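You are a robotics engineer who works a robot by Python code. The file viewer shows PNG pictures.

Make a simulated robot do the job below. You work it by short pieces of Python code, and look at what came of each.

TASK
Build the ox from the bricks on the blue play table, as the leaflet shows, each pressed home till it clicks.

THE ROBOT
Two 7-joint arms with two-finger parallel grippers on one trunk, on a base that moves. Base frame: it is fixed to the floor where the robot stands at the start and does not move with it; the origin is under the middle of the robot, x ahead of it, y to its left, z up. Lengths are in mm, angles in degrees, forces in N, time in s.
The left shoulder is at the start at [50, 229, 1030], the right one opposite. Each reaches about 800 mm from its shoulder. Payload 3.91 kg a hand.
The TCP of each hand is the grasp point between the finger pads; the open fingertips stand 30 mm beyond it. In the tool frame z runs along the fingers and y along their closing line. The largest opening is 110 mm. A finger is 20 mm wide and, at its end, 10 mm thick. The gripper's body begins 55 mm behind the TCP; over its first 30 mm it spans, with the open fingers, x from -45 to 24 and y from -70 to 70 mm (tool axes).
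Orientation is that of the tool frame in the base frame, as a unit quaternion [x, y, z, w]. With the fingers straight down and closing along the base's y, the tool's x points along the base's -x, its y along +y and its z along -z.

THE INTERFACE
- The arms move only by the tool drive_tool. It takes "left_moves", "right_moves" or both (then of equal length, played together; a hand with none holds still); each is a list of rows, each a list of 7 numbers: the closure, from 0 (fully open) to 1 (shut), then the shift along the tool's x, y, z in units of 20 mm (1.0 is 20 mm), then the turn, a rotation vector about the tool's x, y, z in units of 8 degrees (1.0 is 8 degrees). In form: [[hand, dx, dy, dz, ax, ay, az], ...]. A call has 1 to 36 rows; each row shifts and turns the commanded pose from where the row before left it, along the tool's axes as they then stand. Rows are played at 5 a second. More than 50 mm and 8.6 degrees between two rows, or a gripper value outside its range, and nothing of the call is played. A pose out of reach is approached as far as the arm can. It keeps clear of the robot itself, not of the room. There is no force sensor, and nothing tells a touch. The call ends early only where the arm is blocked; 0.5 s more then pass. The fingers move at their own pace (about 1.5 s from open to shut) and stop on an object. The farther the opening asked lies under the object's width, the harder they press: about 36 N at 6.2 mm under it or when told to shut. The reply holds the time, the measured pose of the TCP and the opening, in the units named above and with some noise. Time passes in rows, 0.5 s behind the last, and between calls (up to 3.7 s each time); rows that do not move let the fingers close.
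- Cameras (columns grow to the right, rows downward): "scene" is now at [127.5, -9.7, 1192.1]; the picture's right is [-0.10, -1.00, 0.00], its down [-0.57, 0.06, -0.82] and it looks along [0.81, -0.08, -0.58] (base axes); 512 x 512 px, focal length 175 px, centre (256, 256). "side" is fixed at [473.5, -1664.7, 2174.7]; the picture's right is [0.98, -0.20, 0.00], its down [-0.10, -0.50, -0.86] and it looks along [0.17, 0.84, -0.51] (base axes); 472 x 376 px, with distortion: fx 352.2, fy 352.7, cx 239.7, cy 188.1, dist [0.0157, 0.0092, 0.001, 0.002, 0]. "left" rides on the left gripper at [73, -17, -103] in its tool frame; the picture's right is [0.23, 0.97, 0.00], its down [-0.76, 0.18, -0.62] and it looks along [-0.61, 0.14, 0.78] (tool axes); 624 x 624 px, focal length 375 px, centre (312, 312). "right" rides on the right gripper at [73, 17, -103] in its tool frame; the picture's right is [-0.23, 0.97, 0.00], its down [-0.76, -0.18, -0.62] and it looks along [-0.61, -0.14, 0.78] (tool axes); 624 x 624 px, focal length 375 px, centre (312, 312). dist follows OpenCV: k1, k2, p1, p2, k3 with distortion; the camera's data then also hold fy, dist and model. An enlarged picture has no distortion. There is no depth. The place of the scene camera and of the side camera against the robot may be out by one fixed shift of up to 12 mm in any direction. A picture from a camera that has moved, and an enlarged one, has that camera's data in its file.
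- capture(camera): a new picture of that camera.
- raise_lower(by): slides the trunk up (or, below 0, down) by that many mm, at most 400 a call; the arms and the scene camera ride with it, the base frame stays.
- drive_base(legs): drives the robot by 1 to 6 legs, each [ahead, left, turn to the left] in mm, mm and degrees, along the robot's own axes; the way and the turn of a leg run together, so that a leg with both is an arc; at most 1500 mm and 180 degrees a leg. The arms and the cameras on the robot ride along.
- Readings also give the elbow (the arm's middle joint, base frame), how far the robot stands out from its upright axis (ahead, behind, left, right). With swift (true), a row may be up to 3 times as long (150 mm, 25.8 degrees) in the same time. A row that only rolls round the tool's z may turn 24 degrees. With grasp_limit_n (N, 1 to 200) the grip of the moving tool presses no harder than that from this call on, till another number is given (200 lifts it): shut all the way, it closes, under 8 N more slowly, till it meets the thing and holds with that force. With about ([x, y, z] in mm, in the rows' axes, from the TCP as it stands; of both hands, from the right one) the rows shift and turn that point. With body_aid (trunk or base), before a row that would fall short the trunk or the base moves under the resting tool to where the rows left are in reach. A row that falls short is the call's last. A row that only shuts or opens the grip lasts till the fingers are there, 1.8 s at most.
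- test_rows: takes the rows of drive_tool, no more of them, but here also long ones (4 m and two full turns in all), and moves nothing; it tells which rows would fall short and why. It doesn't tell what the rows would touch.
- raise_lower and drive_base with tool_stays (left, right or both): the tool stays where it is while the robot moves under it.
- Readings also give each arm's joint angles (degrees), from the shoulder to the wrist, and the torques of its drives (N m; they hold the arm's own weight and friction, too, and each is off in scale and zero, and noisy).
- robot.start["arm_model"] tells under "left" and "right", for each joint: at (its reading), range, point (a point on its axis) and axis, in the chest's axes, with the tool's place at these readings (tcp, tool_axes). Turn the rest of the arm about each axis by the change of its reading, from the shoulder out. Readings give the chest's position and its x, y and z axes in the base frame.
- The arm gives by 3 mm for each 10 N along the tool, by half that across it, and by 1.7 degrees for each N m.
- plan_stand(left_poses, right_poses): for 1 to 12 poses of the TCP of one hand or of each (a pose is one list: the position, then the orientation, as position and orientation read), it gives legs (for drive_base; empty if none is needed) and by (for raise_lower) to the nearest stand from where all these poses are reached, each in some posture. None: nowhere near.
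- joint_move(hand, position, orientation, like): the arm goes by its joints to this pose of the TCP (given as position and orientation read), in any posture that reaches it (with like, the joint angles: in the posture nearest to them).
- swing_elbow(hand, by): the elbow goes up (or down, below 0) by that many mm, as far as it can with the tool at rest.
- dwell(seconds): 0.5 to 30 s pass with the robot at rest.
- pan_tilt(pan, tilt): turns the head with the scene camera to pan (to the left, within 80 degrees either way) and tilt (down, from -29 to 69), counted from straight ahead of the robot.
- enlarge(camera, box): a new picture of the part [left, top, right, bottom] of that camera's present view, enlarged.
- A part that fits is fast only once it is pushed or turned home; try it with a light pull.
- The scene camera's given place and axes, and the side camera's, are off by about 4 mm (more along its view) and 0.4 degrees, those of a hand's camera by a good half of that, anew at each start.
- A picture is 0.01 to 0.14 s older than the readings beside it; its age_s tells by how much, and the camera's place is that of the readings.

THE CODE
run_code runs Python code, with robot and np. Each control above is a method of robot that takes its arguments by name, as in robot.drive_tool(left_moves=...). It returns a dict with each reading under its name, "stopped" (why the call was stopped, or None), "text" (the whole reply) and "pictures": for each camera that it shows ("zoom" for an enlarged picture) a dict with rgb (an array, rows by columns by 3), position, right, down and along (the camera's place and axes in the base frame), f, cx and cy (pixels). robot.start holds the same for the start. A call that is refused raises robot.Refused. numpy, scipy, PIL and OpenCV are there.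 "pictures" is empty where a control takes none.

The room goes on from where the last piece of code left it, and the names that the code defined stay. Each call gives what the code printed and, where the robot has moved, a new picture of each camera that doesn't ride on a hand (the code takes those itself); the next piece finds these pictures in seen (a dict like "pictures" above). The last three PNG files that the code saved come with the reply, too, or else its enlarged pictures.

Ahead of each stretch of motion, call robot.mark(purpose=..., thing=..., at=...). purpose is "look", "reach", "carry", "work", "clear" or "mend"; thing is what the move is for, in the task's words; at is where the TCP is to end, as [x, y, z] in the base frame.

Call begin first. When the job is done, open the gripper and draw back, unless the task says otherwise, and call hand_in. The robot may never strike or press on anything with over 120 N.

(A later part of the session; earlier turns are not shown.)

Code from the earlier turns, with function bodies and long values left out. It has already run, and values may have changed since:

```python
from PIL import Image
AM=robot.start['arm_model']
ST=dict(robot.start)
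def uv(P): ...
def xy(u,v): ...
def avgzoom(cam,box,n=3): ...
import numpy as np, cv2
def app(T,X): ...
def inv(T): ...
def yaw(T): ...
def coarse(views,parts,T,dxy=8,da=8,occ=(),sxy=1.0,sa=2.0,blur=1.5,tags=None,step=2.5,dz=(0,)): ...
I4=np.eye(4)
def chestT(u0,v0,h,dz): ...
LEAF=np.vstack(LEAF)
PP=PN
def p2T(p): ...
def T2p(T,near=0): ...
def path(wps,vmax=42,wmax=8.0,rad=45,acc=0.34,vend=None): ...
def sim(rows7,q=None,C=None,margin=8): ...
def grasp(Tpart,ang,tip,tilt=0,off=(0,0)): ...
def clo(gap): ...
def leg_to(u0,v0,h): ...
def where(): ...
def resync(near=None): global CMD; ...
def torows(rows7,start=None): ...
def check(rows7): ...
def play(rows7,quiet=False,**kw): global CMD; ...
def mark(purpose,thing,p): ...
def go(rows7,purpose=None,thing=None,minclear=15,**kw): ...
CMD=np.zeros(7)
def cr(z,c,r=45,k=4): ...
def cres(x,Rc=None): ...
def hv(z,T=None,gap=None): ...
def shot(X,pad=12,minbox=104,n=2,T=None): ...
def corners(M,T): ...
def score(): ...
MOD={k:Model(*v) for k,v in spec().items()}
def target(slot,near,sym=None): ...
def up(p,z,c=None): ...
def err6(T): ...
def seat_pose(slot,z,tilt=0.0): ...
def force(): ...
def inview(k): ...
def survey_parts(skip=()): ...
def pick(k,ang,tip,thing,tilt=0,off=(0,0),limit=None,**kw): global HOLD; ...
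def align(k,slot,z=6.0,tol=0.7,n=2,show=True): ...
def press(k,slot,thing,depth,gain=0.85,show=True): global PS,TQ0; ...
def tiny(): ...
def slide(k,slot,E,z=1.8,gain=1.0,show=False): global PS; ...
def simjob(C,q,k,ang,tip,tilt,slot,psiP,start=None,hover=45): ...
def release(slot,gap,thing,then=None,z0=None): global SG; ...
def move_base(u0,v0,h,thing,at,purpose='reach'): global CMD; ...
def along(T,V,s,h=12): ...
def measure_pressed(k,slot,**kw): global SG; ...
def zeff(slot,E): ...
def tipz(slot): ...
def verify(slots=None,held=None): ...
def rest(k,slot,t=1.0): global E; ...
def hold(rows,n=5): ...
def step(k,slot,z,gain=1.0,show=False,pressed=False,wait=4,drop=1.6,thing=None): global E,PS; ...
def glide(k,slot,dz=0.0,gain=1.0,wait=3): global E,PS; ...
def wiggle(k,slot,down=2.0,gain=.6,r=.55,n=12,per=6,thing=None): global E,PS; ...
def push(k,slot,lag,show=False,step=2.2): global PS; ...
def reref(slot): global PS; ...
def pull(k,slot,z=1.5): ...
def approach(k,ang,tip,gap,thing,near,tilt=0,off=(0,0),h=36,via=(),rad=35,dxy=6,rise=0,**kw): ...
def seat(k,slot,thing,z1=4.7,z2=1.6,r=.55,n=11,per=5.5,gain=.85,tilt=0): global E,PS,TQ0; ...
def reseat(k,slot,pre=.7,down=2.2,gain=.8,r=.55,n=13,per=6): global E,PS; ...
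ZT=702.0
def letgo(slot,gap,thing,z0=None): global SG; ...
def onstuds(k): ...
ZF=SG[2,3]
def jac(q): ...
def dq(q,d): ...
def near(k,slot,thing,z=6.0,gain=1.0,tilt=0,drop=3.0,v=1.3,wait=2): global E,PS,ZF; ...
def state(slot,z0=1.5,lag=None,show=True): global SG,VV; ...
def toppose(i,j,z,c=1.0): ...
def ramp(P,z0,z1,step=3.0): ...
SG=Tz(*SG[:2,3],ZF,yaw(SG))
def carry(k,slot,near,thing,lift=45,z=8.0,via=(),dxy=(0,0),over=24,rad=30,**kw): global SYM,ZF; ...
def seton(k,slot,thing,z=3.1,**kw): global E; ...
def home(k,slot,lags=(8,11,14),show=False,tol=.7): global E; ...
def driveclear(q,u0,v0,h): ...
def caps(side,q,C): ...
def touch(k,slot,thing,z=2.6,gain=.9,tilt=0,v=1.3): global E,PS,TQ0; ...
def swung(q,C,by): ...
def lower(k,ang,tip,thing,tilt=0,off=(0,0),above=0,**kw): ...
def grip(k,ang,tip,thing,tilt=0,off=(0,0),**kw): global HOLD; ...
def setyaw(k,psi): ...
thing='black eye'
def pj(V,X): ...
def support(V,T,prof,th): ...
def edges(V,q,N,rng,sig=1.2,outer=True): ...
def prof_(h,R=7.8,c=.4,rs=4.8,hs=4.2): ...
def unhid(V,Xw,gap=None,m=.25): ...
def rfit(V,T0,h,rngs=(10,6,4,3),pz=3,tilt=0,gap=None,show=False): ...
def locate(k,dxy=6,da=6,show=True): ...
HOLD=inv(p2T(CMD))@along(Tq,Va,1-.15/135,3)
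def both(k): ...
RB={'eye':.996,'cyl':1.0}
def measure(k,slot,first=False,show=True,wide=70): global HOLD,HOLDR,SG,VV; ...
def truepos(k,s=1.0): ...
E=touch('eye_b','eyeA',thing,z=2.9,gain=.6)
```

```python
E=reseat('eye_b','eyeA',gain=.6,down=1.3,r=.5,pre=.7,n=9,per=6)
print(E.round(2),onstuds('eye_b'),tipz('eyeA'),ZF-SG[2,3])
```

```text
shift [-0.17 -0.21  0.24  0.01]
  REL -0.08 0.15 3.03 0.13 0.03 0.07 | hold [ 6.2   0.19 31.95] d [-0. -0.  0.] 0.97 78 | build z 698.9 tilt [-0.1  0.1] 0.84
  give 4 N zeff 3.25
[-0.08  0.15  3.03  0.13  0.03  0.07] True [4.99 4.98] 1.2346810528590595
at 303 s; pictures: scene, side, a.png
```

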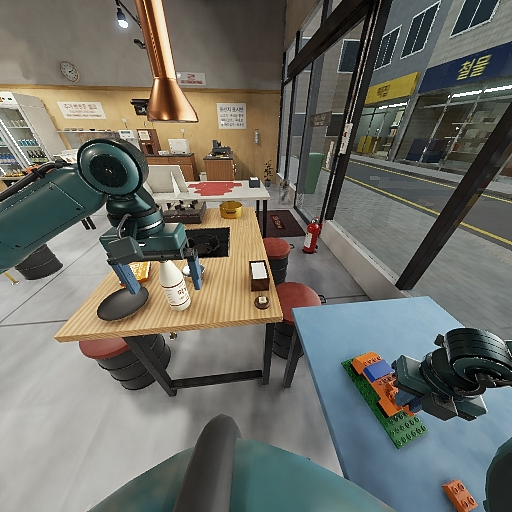

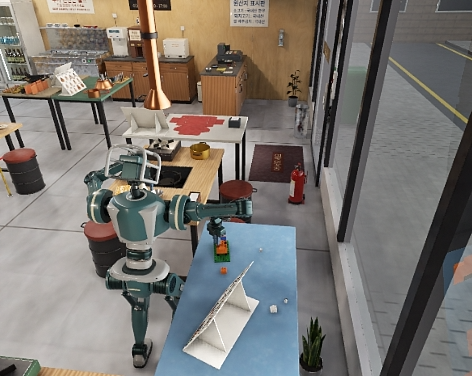

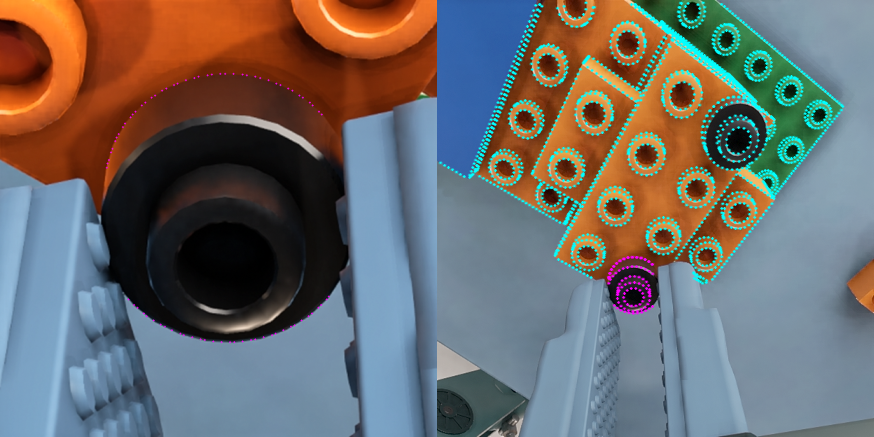

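```python
E=home('eye_b','eyeA',(4.2,),show=False)
print(E.round(2),zeff('eyeA',E));verify(['eyeB','brow'],held='eye_b')
```

```text
REL 0.19 0.11 0.26 0.08 -0.08 0.12 | hold [ 6.48  0.29 31.48] d [ 0.28  0.11 -0.47] 0.7 79 | build z 696.0 tilt [0.  0.1] 0.84
  F [ 0.6 -2.6 12.2] by give 14 N  zeff -0.02 tips [1.72 1.75]
[ 0.19  0.11  0.26  0.08 -0.08  0.12] -0.02
heights {'brow': (0.02, 0.87, 670), 'eyeB': (0.49, 0.71, 180)}
at 303 s; pictures: scene, side, a.png
```

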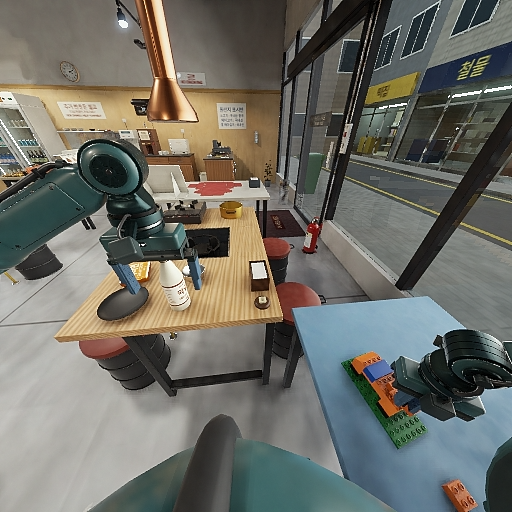

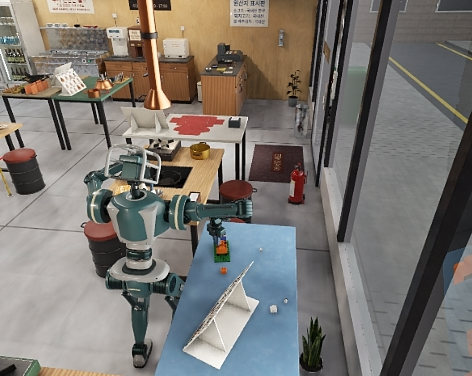

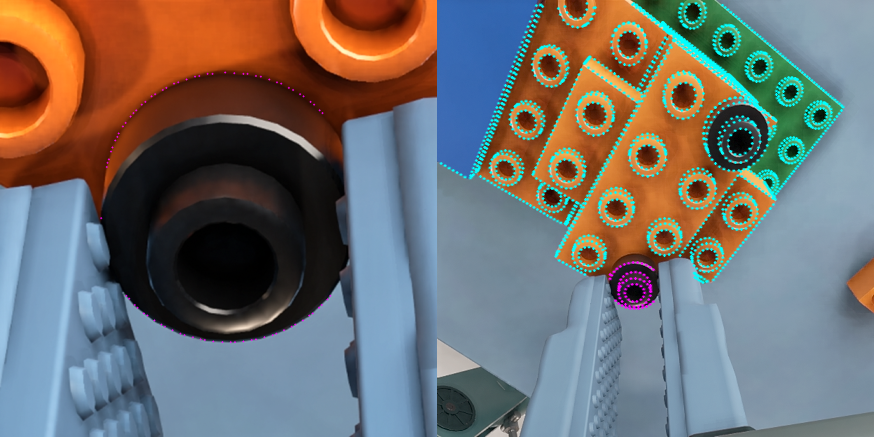

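```python
E2=pull('eye_b','eyeA',z=1.1);print(zeff('eyeA',E2),SG[2,3]-ZF)
letgo('eyeA',32,thing,z0=0)
print(where(),ST['right_joint angles'],ST['chest position'])
print(LEAF if not hasattr(LEAF,'shape') else LEAF.round(0))
def short(r): return dict(q=r['q'].round(0).tolist(),clear=r['clear'],end=r['endclear'],err=float(r['err']),elbow=r['elbow'].tolist(),n=r['n'])
for k in('cyl_b','s22'):
    for psi in (-8,40,82,172):
        pg=np.r_[PP[k][:2,3],ZT+36,psi,0,0]
        R7=path([CMD,up(CMD,25),np.r_[xy(1000,20),ZT+150,psi,0,0,.7],up(pg,70,.7),up(pg,0,.7)])
        print(k,psi,short(sim(R7)))
tiny()
```

```text
REL 0.09 0.13 0.17 0.23 -0.25 0.17 | hold [ 6.37  0.26 31.65] d [-0.11 -0.04  0.17] 0.71 79 | build z 701.4 tilt [0.  0.3] 0.84
  after pull, change [-0.1   0.02 -0.09]
0.08 1.2544304261177786
(array([288.9, -47.7]), 89.4) [9.9, 101.5, -47.6, 140.0, -113.0, 57.6, 83.4] [259.2, -136.7, 1136.7]
[[ 689. -303.  701.]
 [ 695. -307.  713.]
 [ 700. -312.  725.]
 ...
 [ 613. -678.  725.]
 [ 615. -680.  714.]
 [ 617. -682.  702.]]
cyl_b -8 {'q': [124.0, 124.0, -131.0, 33.0, -90.0, 69.0, -5.0], 'clear': (-14, 'fore'), 'end': (-14, 'fore'), 'err': 14.0, 'elbow': [703.0, -369.0, 1038.0], 'n': 17}
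cyl_b 40 {'q': [126.0, 125.0, -127.0, 33.0, -96.0, 70.0, -53.0], 'clear': (-18, 'fore'), 'end': (-18, 'fore'), 'err': 14.0, 'elbow': [701.0, -368.0, 1031.0], 'n': 17}
cyl_b 82 {'q': [127.0, 125.0, -126.0, 33.0, -97.0, 71.0, -95.0], 'clear': (-19, 'fore'), 'end': (-19, 'fore'), 'err': 14.0, 'elbow': [700.0, -368.0, 1029.0], 'n': 17}
cyl_b 172 {'q': [120.0, 134.0, -119.0, 56.0, -110.0, 70.0, -164.0], 'clear': (-26, 'fore'), 'end': (-26, 'fore'), 'err': 32.1, 'elbow': [659.0, -401.0, 1026.0], 'n': 24}
s22 -8 {'q': [102.0, 136.0, -131.0, 56.0, -78.0, 59.0, -1.0], 'clear': (-4, 'fore'), 'end': (-4, 'fore'), 'err': 14.0, 'elbow': [640.0, -431.0, 1081.0], 'n': 18}
s22 40 {'q': [96.0, 132.0, -137.0, 56.0, -67.0, 53.0, -51.0], 'clear': (5, 'fore'), 'end': (5, 'fore'), 'err': 14.0, 'elbow': [655.0, -425.0, 1101.0], 'n': 18}
s22 82 {'q': [94.0, 131.0, -139.0, 56.0, -63.0, 52.0, -94.0], 'clear': (7, 'fore'), 'end': (7, 'fore'), 'err': 14.0, 'elbow': [660.0, -423.0, 1107.0], 'n': 18}
s22 172 {'q': [93.0, 134.0, -134.0, 67.0, -81.0, 50.0, -164.0], 'clear': (-4, 'fore'), 'end': (-4, 'fore'), 'err': 14.0, 'elbow': [647.0, -432.0, 1112.0], 'n': 25}
at 306 s; pictures: scene, side, a.png
```

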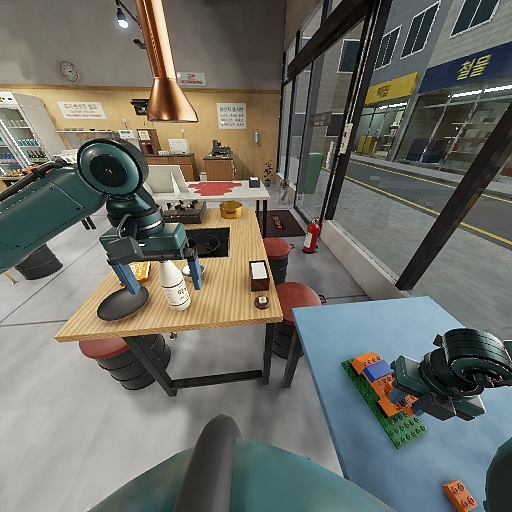

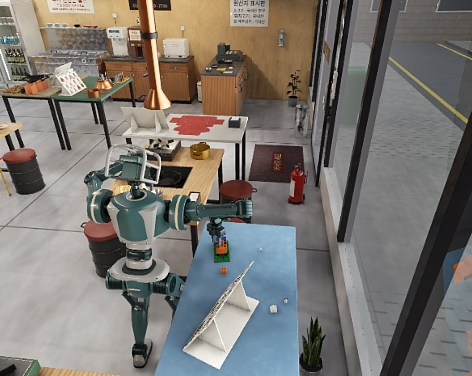

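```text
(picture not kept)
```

```python
thing='white round brick (horn)'
PP['cyl_a'][:3,3]+=[0.84,0.31,-2.3];setyaw('cyl_a',70);ZT0=ZT
approach('cyl_a',0,7.5,36,thing,70,h=30,rise=26,rad=[14,35])
```

```text
t 308.2 stop None meas-cmd [-0.37 -2.01 -1.11  0.05 -0.16 -0.03] gap 35.7 q [12, 89, -47, 78, -83, 56, -12] clear 163
cyl_a shift [-0.2  3.5] 0.0 z 703.7 inl 0.81
  outline: shift [-0.76  2.74  2.3 ] z 702.01 0.98 120 arm z off -1.1
at 308 s; pictures: scene, side, a.png
```

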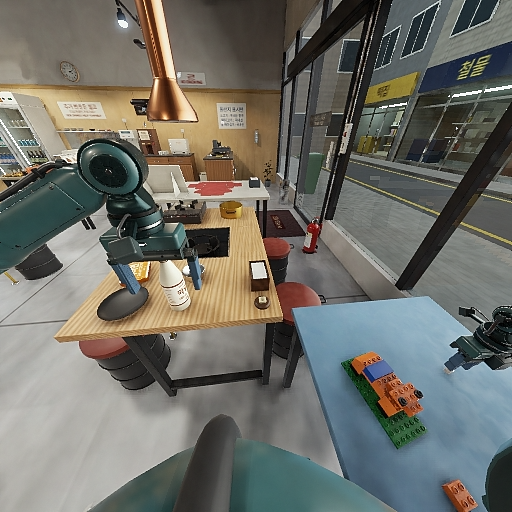

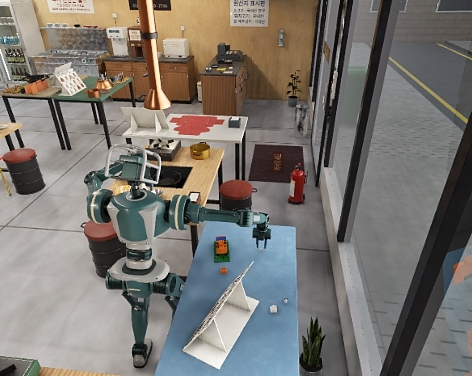

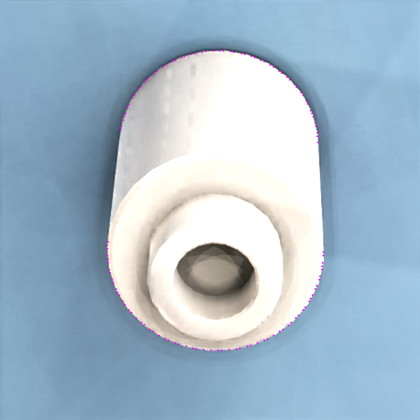

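```python
truepos('cyl_a',.7)
pick('cyl_a',0,7.5,thing)
print(ST['right_finger_gap'],'tips by reading',ST['right_position'][2]-30-699.7)
M=MOD['cyl'];Va=shot(corners(M,p2T(CMD)@HOLD),pad=8,minbox=70,n=3);Tq=coarse([Va],[(M,I4)],p2T(CMD)@HOLD,dxy=3,da=0,sxy=.25,blur=2,step=.7,dz=(-1.5,0,1.5));Tq,ih=rfit(Va,Tq,M.h,show=True);print((inv(p2T(CMD))@Tq)[:3,3].round(2),ih['inl'],ih['n'])
HOLD=inv(p2T(CMD))@Tq
assert 12<ST['right_finger_gap']<17 and ih['inl']>.6
E=carry('cyl_a','hornB',83.3,thing,lift=45,over=24,rad=[80,22])
print(ST['right_joint angles'],tipz('hornB'),CMD.round(1))
```

```text
t 310.1 stop None meas-cmd [ 1.35 -0.44 -0.53  0.05 -0.16 -0.03] gap 14.1 q [12, 84, -47, 75, -86, 56, -13] clear 151
14.1 tips by reading 8.5
[-0.16  0.17 37.67] 0.95 65
t 313.6 stop None meas-cmd [-1.47  0.63 -0.08  0.21  0.31  0.34] gap 14.1 q [11, 105, -46, 131, -101, 54, 25] clear 228
  REL -0.72 -0.18 7.33 0.29 -0.38 0.17 | hold [-0.13  0.17 37.64] d [ 0.03  0.   -0.03] 0.92 65 | build z 700.5 tilt [-0.2  0.4] 0.85
[11.0, 105.2, -45.5, 131.1, -101.4, 54.4, 24.8] [14.9  15.03] [721.8 -23.  841.8  83.3  -0.   -0.    1. ]
at 314 s; pictures: scene, side, a.png
```

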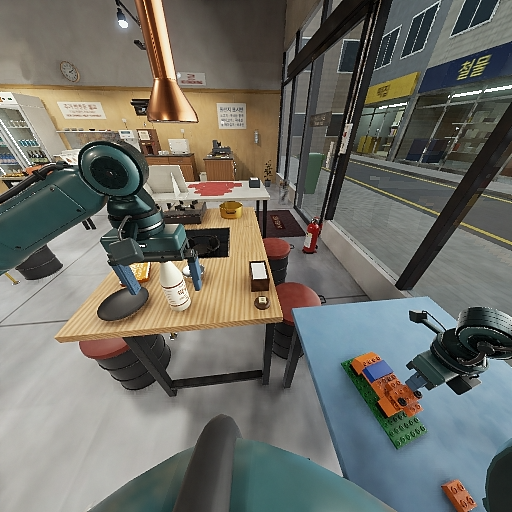

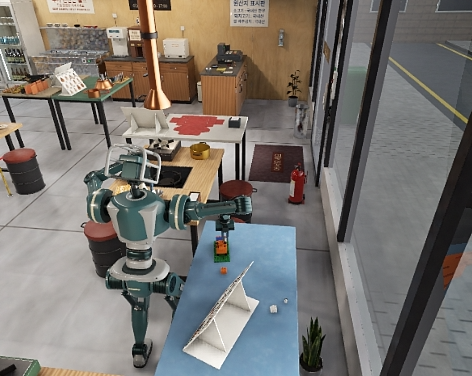

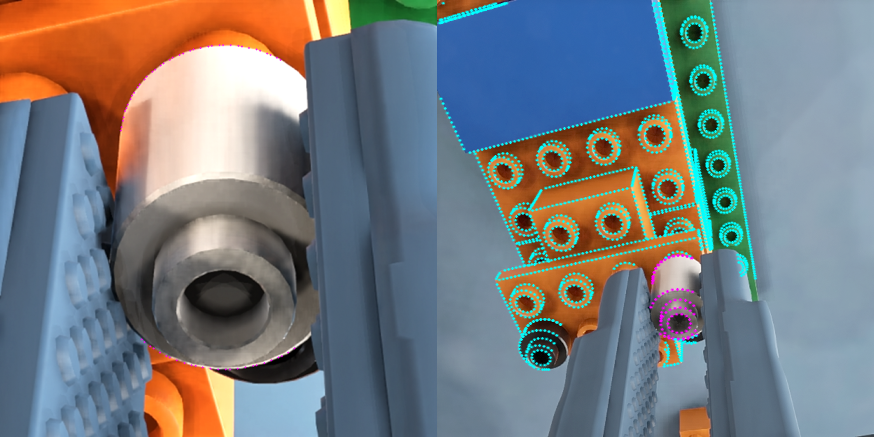

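```python
E=touch('cyl_a','hornB',thing,z=3.1,gain=1.15)
print(E.round(2),zeff('hornB',E),tipz('hornB'),ZF-SG[2,3])
```

```text
REL -0.48 -1.62 4.00 0.16 -0.31 0.15 | hold [-0.13  0.17 37.62] d [ 0.01  0.   -0.02] 0.98 65 | build z 699.7 tilt [-0.1  0.3] 0.85
  cmd [-0.07  0.79] arm error [ 1.55 -0.76  0.89] on studs False
[-0.48 -1.62  4.    0.16 -0.31  0.15] 4.08 [11.57 11.68] 0.8062060542829386
at 315 s; pictures: scene, side, a.png
```

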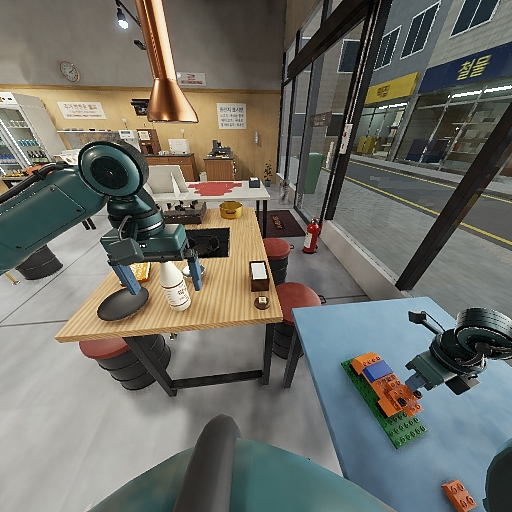

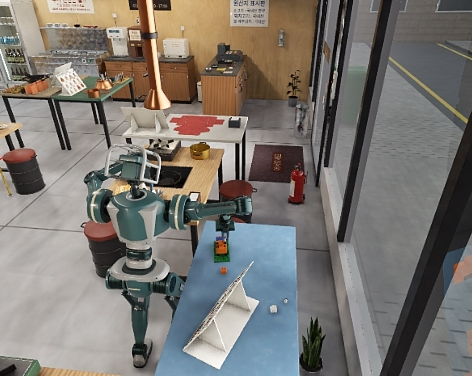

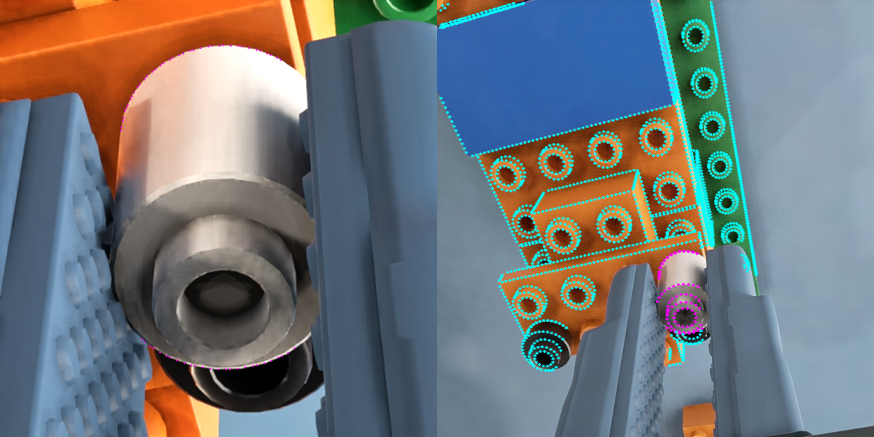

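```python
E=reseat('cyl_a','hornB',gain=.85,down=1.2,r=.6,pre=.6)
print(E.round(2),onstuds('cyl_a'),tipz('hornB'),ZF-SG[2,3])
```

```text
shift [-1.32  0.58  0.21 -0.12]
  REL -0.15 -0.02 2.65 0.11 -0.19 -0.29 | hold [-0.14  0.17 37.64] d [-0.01 -0.01  0.02] 1.0 65 | build z 700.1 tilt [-0.1  0.2] 0.86
  give 1 N zeff 2.89
[-0.15 -0.02  2.65  0.11 -0.19 -0.29] True [10.26 10.33] 0.39427295764562587
at 318 s; pictures: scene, side, a.png
```

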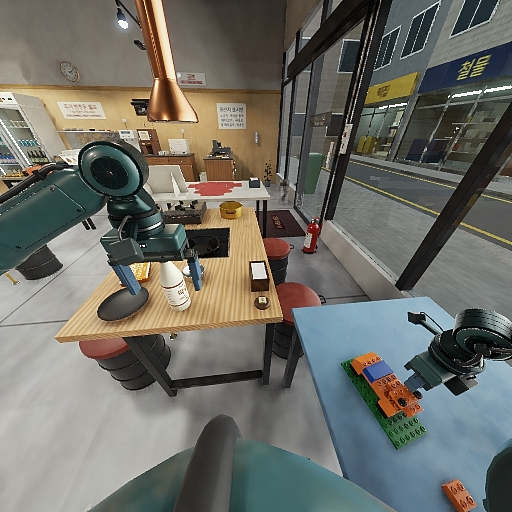

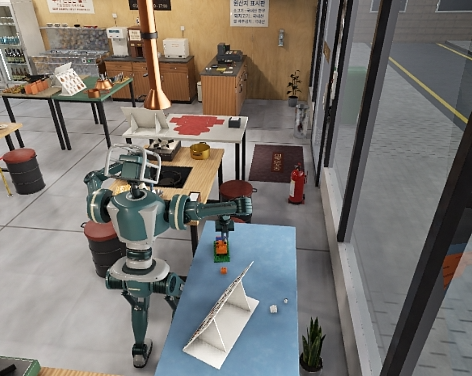

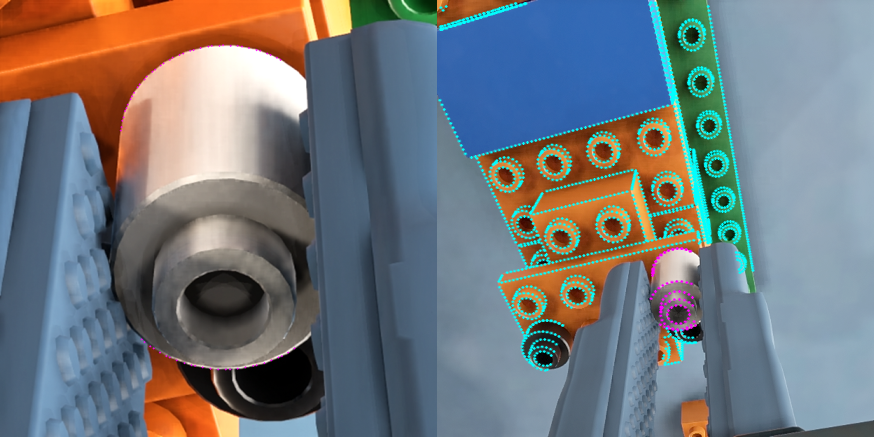

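```python
E=home('cyl_a','hornB',(4.2,),show=False)
print(E.round(2),zeff('hornB',E));verify(['eyeA','brow'],held='cyl_a')
```

```text
REL -0.19 -0.01 -0.30 -0.07 -0.25 -0.27 | hold [-0.16  0.18 37.67] d [-0.02  0.01  0.02] 0.98 65 | build z 696.7 tilt [0.1 0.2] 0.85
  F [ 1.5 -3.4 15.3] by give 13 N  zeff 0.01 tips [7.32 7.41]
[-0.19 -0.01 -0.3  -0.07 -0.25 -0.27] 0.01
heights {'brow': (-0.06, 0.92, 275), 'eyeA': (0.15, 0.63, 109)}
at 319 s; pictures: scene, side, a.png
```

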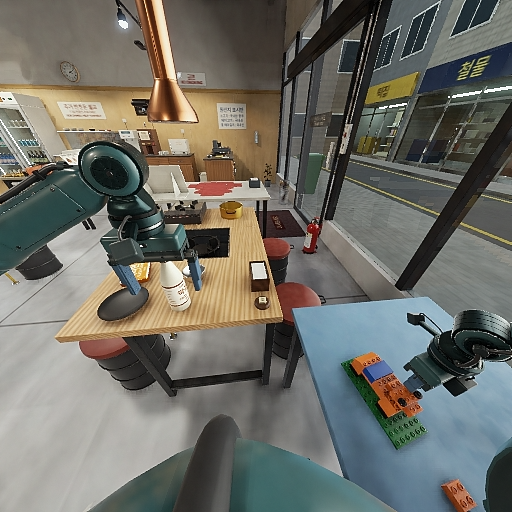

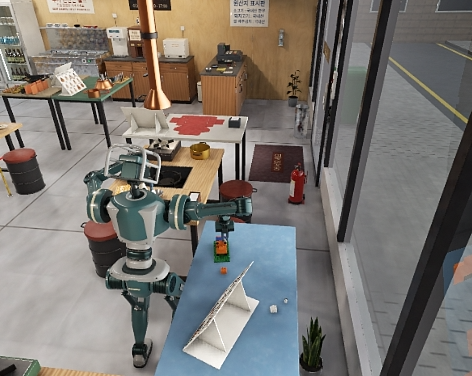

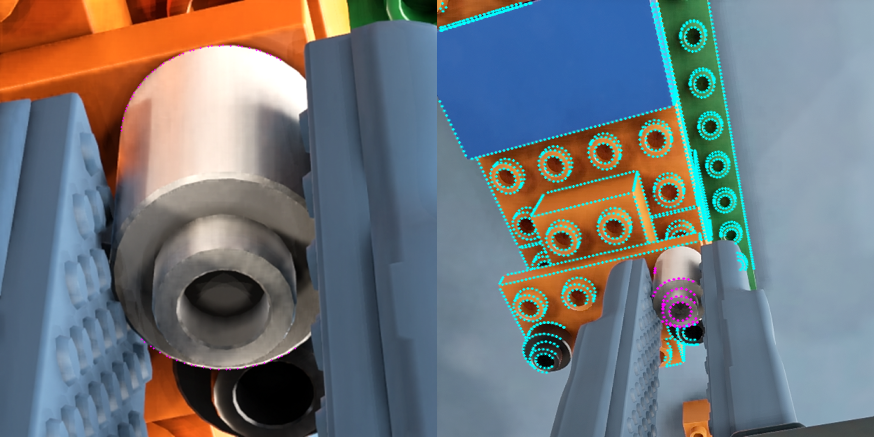

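```python
E2=pull('cyl_a','hornB',z=1.3);print(zeff('hornB',E2),SG[2,3]-ZF)
letgo('hornB',34,thing,z0=0)
RB['cyl']=.998
print(where(),ST['right_joint angles'],ST['chest position'],CMD.round(1),uv(CMD[:2]))
print({n:[ (j['range']) for j in robot.start['arm_model'][n]['joints']] if 'joints' in robot.start['arm_model'][n] else robot.start['arm_model'][n].keys() for n in['right']})
tiny()
```

```text
REL -0.20 0.00 -0.29 0.10 -0.24 -0.39 | hold [-0.17  0.17 37.69] d [-0.01 -0.01  0.02] 1.0 65 | build z 701.8 tilt [-0.1  0.3] 0.85
  after pull, change [-0.01  0.02  0.02]
0.05 1.2230623338634814
(array([288.8, -46.6]), 89.4) [10.3, 103.3, -45.5, 130.4, -103.3, 55.0, 26.2] [259.5, -135.1, 1139.4] [720.4 -21.7 834.3  83.   -0.   -0.    0.7] [690.39710124 206.82691449]
{'right': dict_keys(['at', 'range', 'point', 'axis', 'slides', 'tcp', 'tool_axes'])}
at 321 s; pictures: scene, side, a.png
```

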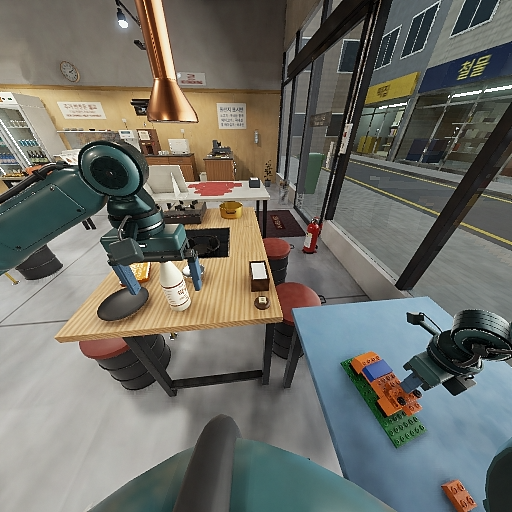

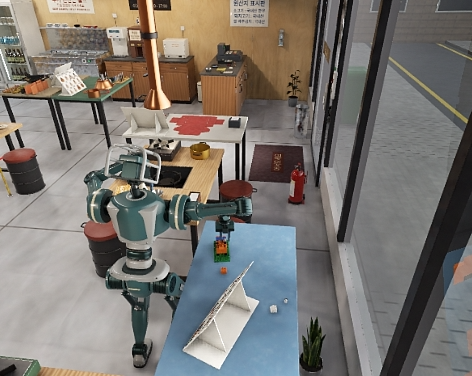

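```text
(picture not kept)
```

```python
print(AM['right']['range']);q0=np.array(ST['right_joint angles']);dz=ST['chest position'][2]-1029.7
Lu=np.array([np.r_[uv(p[:2]),p[2]] for p in LEAF]);print(Lu.min(0).round(),Lu.max(0).round(),Lu[Lu[:,2]>955][[0,-1]].round())
hA=app(SG,[24,-24,96]);
def trial(u0,v0,h,k,psi,tl=(0,0),dzz=0,tipz_=7.5):
    C=chestT(u0,v0,h,dz+dzz);C0=chestT(*where()[0],where()[1],dz)
    a=up(CMD,70);qa=sim(path([CMD,a]))['q'];st=np.r_[T2p(C@inv(C0)@p2T(a),a[3]),.7]
    pg=np.r_[PP[k][:2,3],699.7+30+tipz_,psi,*tl,.7]
    R7=path([st,np.r_[xy(1015,-5),ZT+200,(st[3]+psi)/2,0,0,.7],np.r_[pg[:2],ZT+150,psi,*tl,.7],pg]);r=sim(R7,q=qa,C=C)
    return r
for (u0,v0,h) in[(260,-293,80),(290,-300,89),(290,-270,89),(290,-240,89),(290,-200,89),(275,-260,85),(275,-220,85),(260,-240,80),(260,-200,80),(260,-160,80)]:
    o=[]
    for k,psi,tp in(('cyl_b',40,7.5),('s22',-8,3)):
        r=trial(u0,v0,h,k,psi,tipz_=tp);o.append((k,r['q'].round(0).astype(int).tolist(),r['clear'][0],r['endclear'],float(r['err'])))
    print((u0,v0,h),o)
tiny()
```

```text
[[-66.0, 170.0], [-23.0, 147.0], [-147.0, 147.0], [2.0, 144.0], [-164.0, 164.0], [-115.0, 115.0], [-172.0, 172.0]]
[ 599. -518.  701.] [888. -70. 962.] [[ 887. -124.  962.]
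 [ 737. -518.  962.]]
(260, -293, 80) [('cyl_b', [39, 60, -19, 13, -118, 70, -36], -15, (-15, 'fore'), 10.0), ('s22', [-15, 62, 20, 54, -115, 77, 28], -29, (-29, 'fore'), 0.2)]
(290, -300, 89) [('cyl_b', [16, 79, -60, 31, -55, 59, -31], 25, (25, 'fore'), 0.1), ('s22', [19, 97, -89, 66, -36, 36, 19], 45, (45, 'fore'), 0.2)]
(290, -270, 89) [('cyl_b', [19, 84, -79, 36, -39, 54, -36], 34, (34, 'fore'), 0.1), ('s22', [27, 98, -100, 67, -30, 34, 13], 44, (44, 'fore'), 0.1)]
(290, -240, 89) [('cyl_b', [25, 87, -95, 39, -27, 51, -41], 37, (37, 'fore'), 0.1), ('s22', [35, 100, -111, 68, -25, 33, 6], 42, (42, 'fore'), 0.1)]
(290, -200, 89) [('cyl_b', [35, 89, -115, 42, -13, 48, -50], 37, (37, 'fore'), 0.1), ('s22', [47, 102, -126, 68, -21, 33, -1], 39, (39, 'fore'), 0.1)]
(275, -260, 85) [('cyl_b', [18, 75, -50, 24, -67, 64, -35], 7, (7, 'fore'), 0.1), ('s22', [17, 95, -85, 63, -37, 38, 15], 39, (39, 'fore'), 0.1)]
(275, -220, 85) [('cyl_b', [19, 81, -75, 31, -42, 57, -40], 20, (20, 'fore'), 0.2), ('s22', [27, 97, -101, 64, -28, 36, 7], 37, (37, 'fore'), 0.1)]
(260, -240, 80) [('cyl_b', [34, 64, -25, 10, -106, 70, -42], -14, (-14, 'fore'), 3.3), ('s22', [2, 91, -61, 58, -48, 44, 18], 32, (32, 'fore'), 0.1)]
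(260, -200, 80) [('cyl_b', [30, 68, -46, 10, -80, 69, -46], -13, (-13, 'fore'), 0.1), ('s22', [16, 93, -83, 59, -37, 41, 9], 31, (31, 'fore'), 0.1)]
(260, -160, 80) [('cyl_b', [22, 75, -67, 19, -51, 63, -47], -2, (-2, 'fore'), 0.2), ('s22', [26, 95, -99, 58, -27, 39, 0], 28, (28, 'fore'), 0.0)]
at 321 s; pictures: a.png
```

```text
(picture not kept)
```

```python
for dzz in(0,25):
    for k,psi,tp in(('cyl_b',40,7.5),('cyl_b',0,7.5),('cyl_b',83,7.5),('s22',-8,3),('s22',172,3)):
        r=trial(289,-250,89.4,k,psi,dzz=dzz,tipz_=tp);print(dzz,k,psi,short(r))
thing='white round brick (horn)'
a=up(CMD,50);R7=path([CMD,a]);print(driveclear(sim(R7)['q'],289,-250,89.4),leg_to(289,-250,89.4))
assert driveclear(sim(R7)['q'],289,-250,89.4)[0]>50
go(R7,'clear',thing)
print(driveclear(np.array(ST['right_joint angles']),289,-250,89.4))
move_base(289,-250,89.4,thing,np.r_[PP['cyl_b'][:2,3],737])
print(CMD.round(1),ST['right_joint angles'])
```

```text
0 cyl_b 40 {'q': [23.0, 86.0, -92.0, 38.0, -28.0, 52.0, -40.0], 'clear': (35, 'fore'), 'end': (35, 'fore'), 'err': 0.1, 'elbow': [724.0, -440.0, 1100.0], 'n': 16}
0 cyl_b 0 {'q': [20.0, 86.0, -88.0, 38.0, -29.0, 52.0, -0.0], 'clear': (35, 'fore'), 'end': (35, 'fore'), 'err': 0.1, 'elbow': [724.0, -441.0, 1099.0], 'n': 17}
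0 cyl_b 83 {'q': [27.0, 86.0, -95.0, 38.0, -27.0, 52.0, -84.0], 'clear': (35, 'fore'), 'end': (35, 'fore'), 'err': 0.1, 'elbow': [725.0, -439.0, 1100.0], 'n': 16}
0 s22 -8 {'q': [33.0, 100.0, -110.0, 67.0, -25.0, 33.0, 7.0], 'clear': (42, 'fore'), 'end': (42, 'fore'), 'err': 0.1, 'elbow': [712.0, -478.0, 1163.0], 'n': 18}
0 s22 172 {'q': [61.0, 102.0, -128.0, 67.0, -42.0, 37.0, -164.0], 'clear': (10, 'cam'), 'end': (38, 'cam'), 'err': 0.1, 'elbow': [701.0, -503.0, 1154.0], 'n': 18}
25 cyl_b 40 {'q': [19.0, 80.0, -89.0, 30.0, -26.0, 53.0, -43.0], 'clear': (30, 'fore'), 'end': (30, 'fore'), 'err': 0.1, 'elbow': [721.0, -430.0, 1094.0], 'n': 16}
25 cyl_b 0 {'q': [17.0, 80.0, -85.0, 30.0, -28.0, 53.0, -2.0], 'clear': (30, 'fore'), 'end': (30, 'fore'), 'err': 0.1, 'elbow': [721.0, -432.0, 1094.0], 'n': 17}
25 cyl_b 83 {'q': [22.0, 80.0, -93.0, 30.0, -24.0, 53.0, -86.0], 'clear': (30, 'fore'), 'end': (30, 'fore'), 'err': 0.1, 'elbow': [722.0, -429.0, 1095.0], 'n': 16}
25 s22 -8 {'q': [30.0, 95.0, -111.0, 63.0, -18.0, 32.0, 2.0], 'clear': (42, 'fore'), 'end': (42, 'fore'), 'err': 0.1, 'elbow': [718.0, -466.0, 1167.0], 'n': 18}
25 s22 172 {'q': [65.0, 99.0, -136.0, 66.0, -38.0, 33.0, -164.0], 'clear': (10, 'cam'), 'end': (36, 'cam'), 'err': 3.8, 'elbow': [708.0, -490.0, 1166.0], 'n': 18}
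(119, 'finger') [-203.38802866715463, -2.3617345780090475, 0.002071725780297129]
t 321.5 stop None meas-cmd [-0.89 -0.23 -0.6  -0.11  0.16  0.01] gap 34.2 q [15, 111, -43, 134, -93, 56, 22] clear 253
(118, 'finger')
None 323.5 (array([ 288.1, -255.9]), 89.7) pred-meas [-0.42  2.57  1.2   0.2  -0.24 -0.1 ] chest z 1138.7
[ 653.5 -219.3  883.    83.1   -0.    -0.     0.7] [14.9, 111.2, -42.9, 134.0, -93.2, 56.5, 22.5]
at 323 s; pictures: scene, side
```

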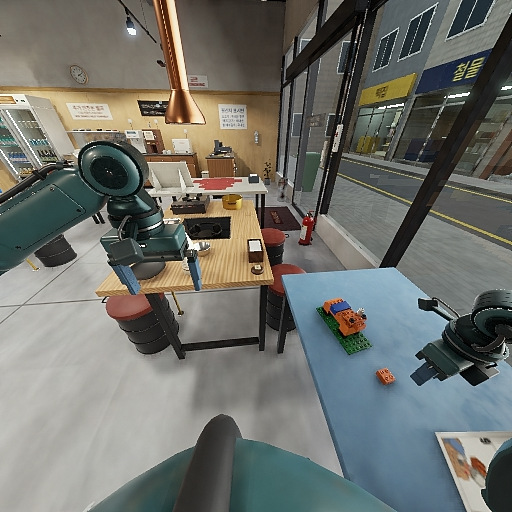

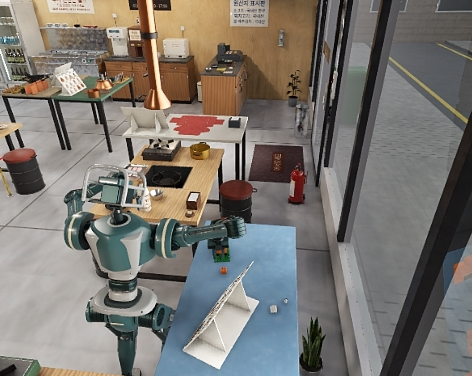

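```python
z=avgzoom('side',[170,230,310,370],3);Image.fromarray(z['rgb']).resize((840,840)).save('a.png')
setyaw('cyl_b',40)
pg=T2p(grasp(PP['cyl_b'],0,7.5),40);c=clo(40)
VIA=[np.r_[xy(835,25),ZT+195,70,0,0],np.r_[xy(1010,-15),ZT+190,52,0,0]]
R7=path([CMD]+[np.r_[v,c] for v in VIA]+[up(pg,70+22,c),up(pg,70,c)],rad=[60,60,20]);print(short(sim(R7)))
for n in range(2,len(R7)+1,2):
    r=sim(R7[:n]);print(n,uv(R7[n-1][:2]).round(),R7[n-1][2].round(),r['endclear'],r['q'].round(),np.r_[uv(r['elbow'][:2]),r['elbow'][2]].round())
print(short(sim(np.vstack([R7,path([R7[-1],up(pg,0,c)])]))))
print(check(R7))
```

```text
{'q': [24.0, 97.0, -84.0, 50.0, -37.0, 55.0, -34.0], 'clear': (84, 'wr'), 'end': (87, 'fore'), 'err': 0.1, 'elbow': [717.0, -466.0, 1158.0], 'n': 14}
2 [728.   5.] 887.0 (103, 'finger') [ 16. 114. -46. 127. -87.  54.  15.] [ 807. -227. 1251.]
4 [805.  18.] 894.0 (101, 'body') [ 18. 114. -49. 113. -77.  55.   4.] [ 806. -231. 1251.]
6 [883.  14.] 896.0 (86, 'wr') [ 19. 113. -53.  98. -70.  57.  -6.] [ 810. -232. 1242.]
8 [960.  -4.] 893.0 (91, 'wr') [ 20. 109. -56.  81. -64.  61. -14.] [ 816. -228. 1222.]
10 [1022.  -44.] 875.0 (90, 'body') [ 21. 105. -63.  65. -57.  61. -22.] [ 821. -223. 1199.]
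12 [1055. -105.] 839.0 (95, 'body') [ 23. 102. -78.  56. -43.  57. -30.] [ 825. -223. 1182.]
14 [1063. -122.] 807.0 (87, 'fore') [ 24.  97. -84.  50. -37.  55. -34.] [ 827. -216. 1158.]
{'q': [21.0, 85.0, -88.0, 37.0, -30.0, 52.0, -40.0], 'clear': (34, 'fore'), 'end': (34, 'fore'), 'err': 0.1, 'elbow': [722.0, -442.0, 1096.0], 'n': 18}
({'q': [24, 97, -84, 50, -37, 55, -34], 'clear': (84, 'wr'), 'endclear': (87, 'fore'), 'err': np.float64(0.1), 'q7': (-34, 20), 'elbow': array([ 717., -466., 1158.]), 'jump': 9, 'n': 14}, 'every row is in reach')
at 323 s; pictures: scene, side, a.png
```

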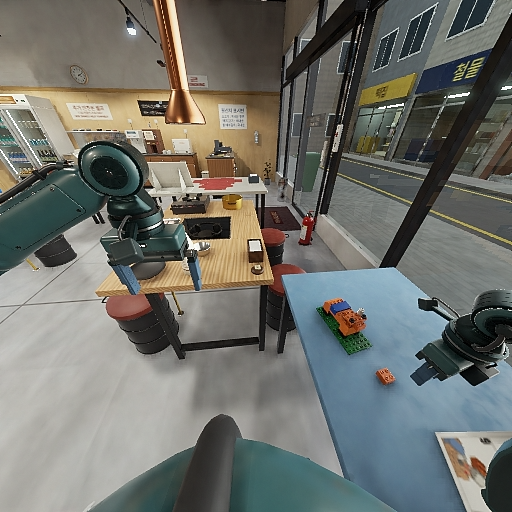

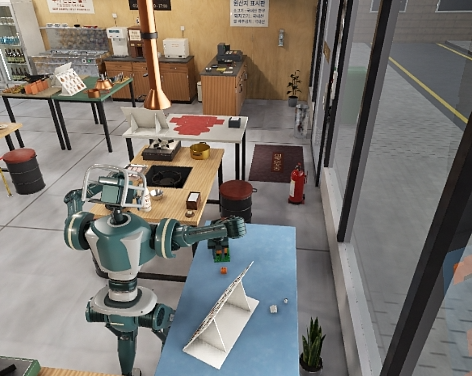

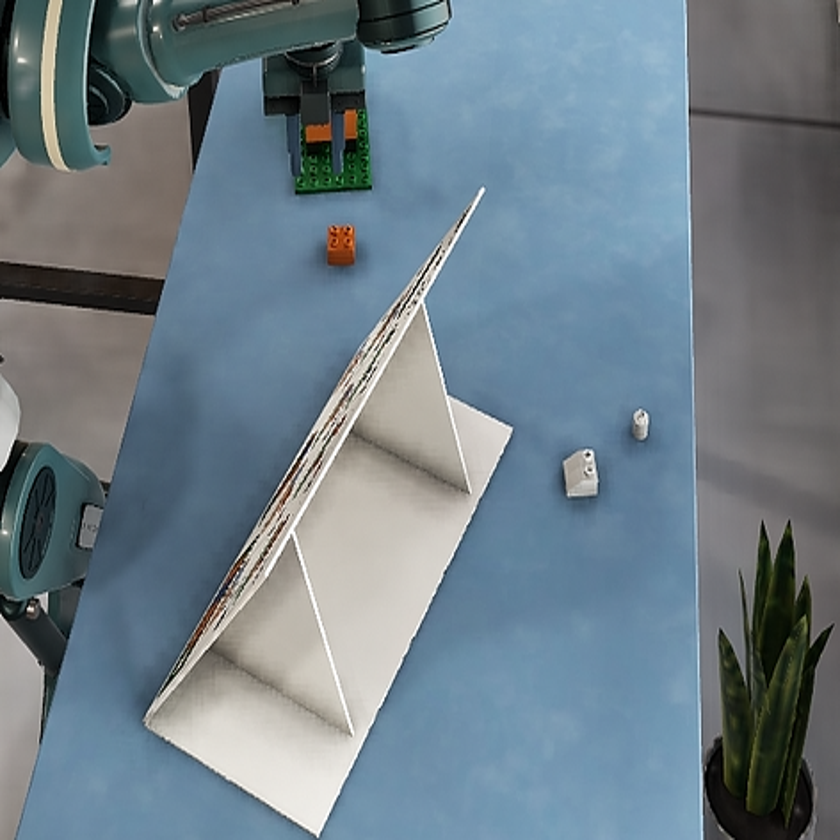

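```python
go(hold(R7,1),'reach',thing,minclear=40)
ZT=699.7-(ST['right_position'][2]-CMD[2])
locate('cyl_b',9,0);ZT=702
print(ST['right_joint angles'],ST.get('right_elbow'))
pg=T2p(grasp(PP['cyl_b'],0,7.5),40);print(short(sim(path([CMD,np.r_[pg,CMD[6]]],vmax=20))))
```

```text
t 326.7 stop None meas-cmd [-1.41 -0.92 -1.   -0.01  0.33  0.24] gap 39.5 q [22, 98, -84, 51, -36, 54, -35] clear 87
cyl_b shift [ 2.3 -0.1] 0.0 z 702.55 inl 0.83
  outline: shift [ 1.72 -0.44  1.22] z 700.92 0.97 120 arm z off -1.0
[22.1, 97.9, -83.6, 50.7, -35.8, 53.7, -34.6] [719.4, -467.1, 1159.5]
{'q': [20.0, 85.0, -86.0, 36.0, -30.0, 53.0, -40.0], 'clear': (34, 'fore'), 'end': (34, 'fore'), 'err': 0.2, 'elbow': [722.0, -443.0, 1095.0], 'n': 6}
at 327 s; pictures: scene, side, a.png
```

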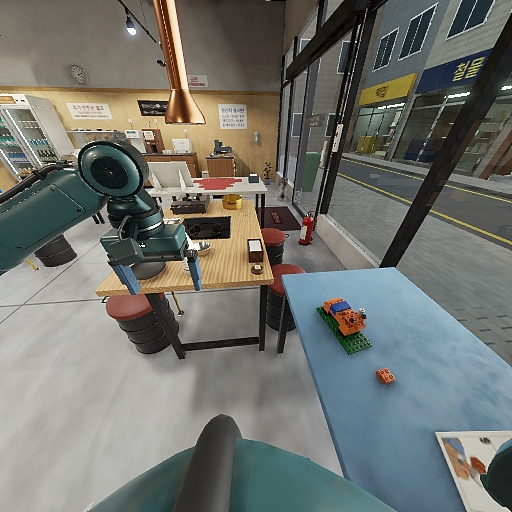

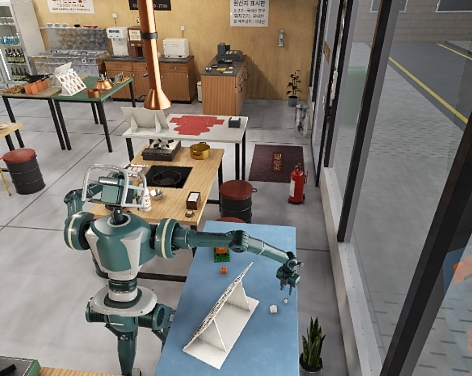

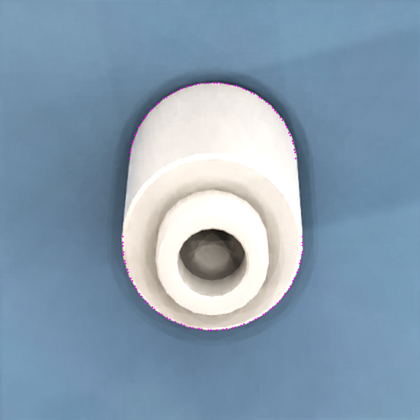

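```python
try:
    s0=PP['s22'].copy();ZT=700.7;locate('s22',8,8);ZT=702;truepos('s22',1);print(PP['s22'][:3,3].round(1),yaw(PP['s22']))
except Exception as e: print(e);PP['s22']=s0;ZT=702
truepos('cyl_b',.6)
pick('cyl_b',0,8.5,thing,minclear=25)
print(ST['right_finger_gap'],'tips by reading',ST['right_position'][2]-30-699.7)
M=MOD['cyl'];Va=shot(corners(M,p2T(CMD)@HOLD),pad=8,minbox=70,n=3);Tq=coarse([Va],[(M,I4)],p2T(CMD)@HOLD,dxy=3,da=0,sxy=.25,blur=2,step=.7,dz=(-1.5,0,1.5));Tq,ih=rfit(Va,Tq,M.h,show=True);print((inv(p2T(CMD))@Tq)[:3,3].round(2),ih['inl'],ih['n'])
HOLD=inv(p2T(CMD))@Tq;Image.fromarray(ih['im']).resize((400,400)).save('b.png')
pt,_=target('hornA',83.3);print(pt.round(1),uv(pt[:2]))
VC=[np.r_[xy(1030,-30),ZT+165,50,0,0],np.r_[xy(900,90),ZT+175,65,0,0]]
R7=path([CMD,up(CMD,85)]+[np.r_[v,1] for v in VC]+[up(pt,8+30,1),up(pt,8+3.6,1)],rad=[45,60,60,22],vmax=38,vend=.22);print(short(sim(R7)))
for n in range(2,len(R7)+1,2):
    r=sim(R7[:n]);print(n,uv(R7[n-1][:2]).round(),R7[n-1][2].round(),r['endclear'],r['q'].round())
```

```text
s22 shift [1.  0.1] 0.4 z 701.72 inl 0.86
[ 892.2 -489.9  700.7] 172.15225083510362
t 329.0 stop None meas-cmd [-0.58 -1.33 -1.12 -0.01  0.23  0.28] gap 14.3 q [19, 85, -86, 36, -29, 53, -40] clear 33
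14.3 tips by reading 8.0
[ 0.29  0.21 36.89] 0.91 68
[672.7 -16.9 833.4  83.3   0.    0. ] [643.68118074 196.31551589]
{'q': [42.0, 57.0, -44.0, 97.0, -114.0, 96.0, 17.0], 'clear': (46, 'fore'), 'end': (81, 'up'), 'err': 0.1, 'elbow': [706.0, -315.0, 1014.0], 'n': 20}
2 [1065. -123.] 777.0 (66, 'fore') [ 22.  93. -85.  45. -34.  53. -37.]
4 [1052.  -89.] 839.0 (97, 'body') [ 24. 101. -75.  56. -48.  58. -29.]
6 [1019.  -26.] 864.0 (101, 'body') [ 24. 101. -61.  63. -62.  63. -21.]
8 [967.  28.] 872.0 (111, 'fore') [ 24.  99. -52.  73. -73.  67. -12.]
10 [910.  77.] 876.0 (114, 'fore') [ 26.  94. -44.  81. -84.  73.  -4.]
12 [843. 114.] 876.0 (107, 'up') [ 29.  87. -39.  89. -93.  80.   3.]
14 [773. 143.] 874.0 (78, 'up') [  33.   78.  -38.   95. -100.   87.   10.]
16 [703. 172.] 873.0 (66, 'up') [  39.   67.  -40.   98. -107.   94.   15.]
18 [650. 194.] 868.0 (81, 'up') [  44.   58.  -43.   98. -112.   98.   17.]
20 [644. 196.] 845.0 (81, 'up') [  42.   57.  -44.   97. -114.   96.   17.]
at 329 s; pictures: scene, side, a.png, b.png
```

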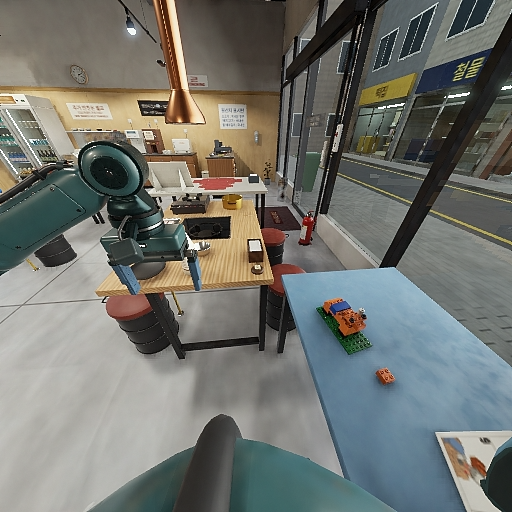

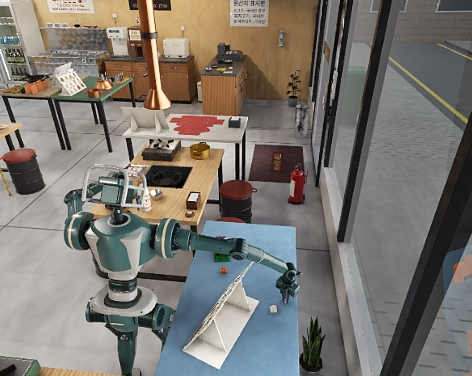

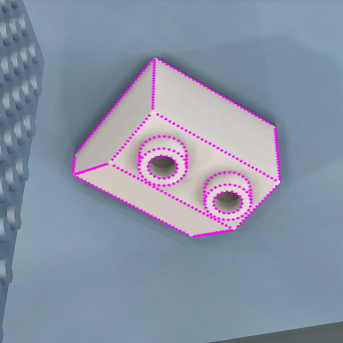

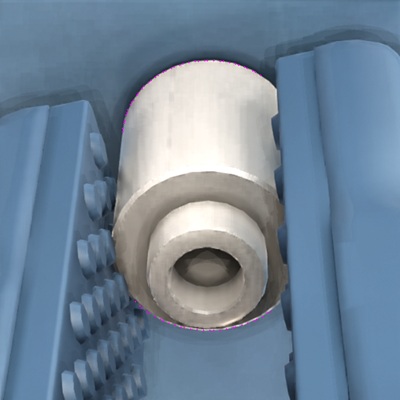

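```python
for VC in([np.r_[xy(1030,-30),ZT+170,50,0,0],np.r_[xy(800,40),ZT+190,65,0,0]],[np.r_[xy(1020,-25),ZT+175,50,0,0],np.r_[xy(740,40),ZT+190,65,0,0]],[np.r_[xy(1020,-25),ZT+175,50,0,0],np.r_[xy(850,50),ZT+190,65,0,0]]):
    R7=path([CMD,up(CMD,85)]+[np.r_[v,1] for v in VC]+[up(pt,8+34,1),up(pt,8+3.6,1)],rad=[45,60,80,22],vmax=38,vend=.22);print(short(sim(R7)))
    print([sim(R7[:n])['endclear'][0] for n in range(2,len(R7)+1,1)])
tiny()
```

```text
{'q': [37.0, 53.0, -35.0, 97.0, -118.0, 100.0, 14.0], 'clear': (45, 'fore'), 'end': (79, 'up'), 'err': 0.1, 'elbow': [695.0, -314.0, 992.0], 'n': 21}
[65, 88, 98, 95, 93, 89, 86, 81, 84, 95, 112, 136, 147, 94, 55, 54, 69, 79, 80, 79]
{'q': [36.0, 52.0, -33.0, 97.0, -120.0, 102.0, 14.0], 'clear': (45, 'fore'), 'end': (79, 'up'), 'err': 0.1, 'elbow': [691.0, -313.0, 985.0], 'n': 21}
[65, 89, 95, 92, 90, 88, 81, 76, 78, 86, 98, 115, 140, 115, 50, 50, 67, 79, 79, 79]
{'q': [38.0, 54.0, -37.0, 97.0, -117.0, 99.0, 15.0], 'clear': (46, 'fore'), 'end': (79, 'up'), 'err': 0.1, 'elbow': [698.0, -314.0, 996.0], 'n': 20}
[66, 90, 95, 92, 92, 94, 94, 97, 108, 126, 143, 131, 87, 59, 57, 69, 80, 80, 79]
at 329 s; pictures: a.png
```

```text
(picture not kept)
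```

```python
for VC in([np.r_[xy(1020,-10),ZT+175,50,0,0],np.r_[xy(880,140),ZT+205,65,0,0]],[np.r_[xy(1010,10),ZT+185,50,0,0],np.r_[xy(850,170),ZT+195,65,0,0]],[np.r_[xy(1000,30),ZT+205,55,0,0]]):
    R7=path([CMD,up(CMD,85)]+[np.r_[v,1] for v in VC]+[up(pt,8+34,1),up(pt,8+3.6,1)],rad=[45]+[80]*len(VC)+[22],vmax=38,vend=.22);print(short(sim(R7)))
    print([sim(R7[:n])['endclear'][0] for n in range(2,len(R7)+1,1)],[int(sim(R7[:n])['q'][3]) for n in range(2,len(R7)+1,2)])
tiny()
```

```text
{'q': [42.0, 56.0, -43.0, 97.0, -114.0, 96.0, 16.0], 'clear': (45, 'fore'), 'end': (81, 'up'), 'err': 0.1, 'elbow': [705.0, -315.0, 1011.0], 'n': 21}
[65, 89, 97, 97, 103, 114, 118, 119, 117, 107, 93, 83, 76, 70, 67, 69, 76, 82, 82, 81] [44, 55, 62, 68, 74, 79, 87, 94, 97, 97]
{'q': [42.0, 56.0, -43.0, 97.0, -114.0, 96.0, 16.0], 'clear': (45, 'fore'), 'end': (81, 'up'), 'err': 0.1, 'elbow': [705.0, -315.0, 1011.0], 'n': 21}
[65, 89, 97, 97, 105, 115, 118, 117, 112, 100, 85, 76, 72, 69, 69, 71, 77, 82, 82, 81] [44, 55, 62, 67, 73, 76, 83, 91, 97, 97]
{'q': [41.0, 56.0, -41.0, 97.0, -115.0, 97.0, 16.0], 'clear': (45, 'fore'), 'end': (80, 'up'), 'err': 0.1, 'elbow': [703.0, -315.0, 1007.0], 'n': 21}
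[65, 89, 96, 94, 101, 113, 126, 130, 131, 130, 127, 116, 94, 75, 64, 64, 73, 81, 81, 80] [44, 55, 61, 68, 79, 89, 96, 99, 99, 97]
at 329 s; pictures: a.png
```

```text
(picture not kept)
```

```python
VC=[np.r_[xy(1020,-10),ZT+175,50,0,0],np.r_[xy(880,130),ZT+195,65,0,0]]
E=carry('cyl_b','hornA',83.3,thing,lift=85,z=12,via=VC,over=32,rad=[45,80,80,22],minclear=30)
print(ST['right_joint angles'],ST['right_elbow'],tipz('hornA'),CMD.round(1))
```

```text
t 334.3 stop None meas-cmd [ 0.36 -1.4   1.97  0.21  0.24  0.09] gap 14.3 q [43, 57, -45, 97, -113, 95, 17] clear 82
  REL -2.53 -0.08 12.81 -0.05 -0.24 0.22 | hold [ 0.06  0.1  37.48] d [-0.23 -0.1   0.58] 0.84 67 | build z 699.0 tilt [0.1 0.2] 0.91
[43.1, 57.0, -45.4, 96.8, -113.1, 95.1, 16.9] [708.6, -318.9, 1018.4] [20.25 20.33] [672.7 -16.9 845.4  83.3   0.    0.    1. ]
at 334 s; pictures: scene, side, a.png
```

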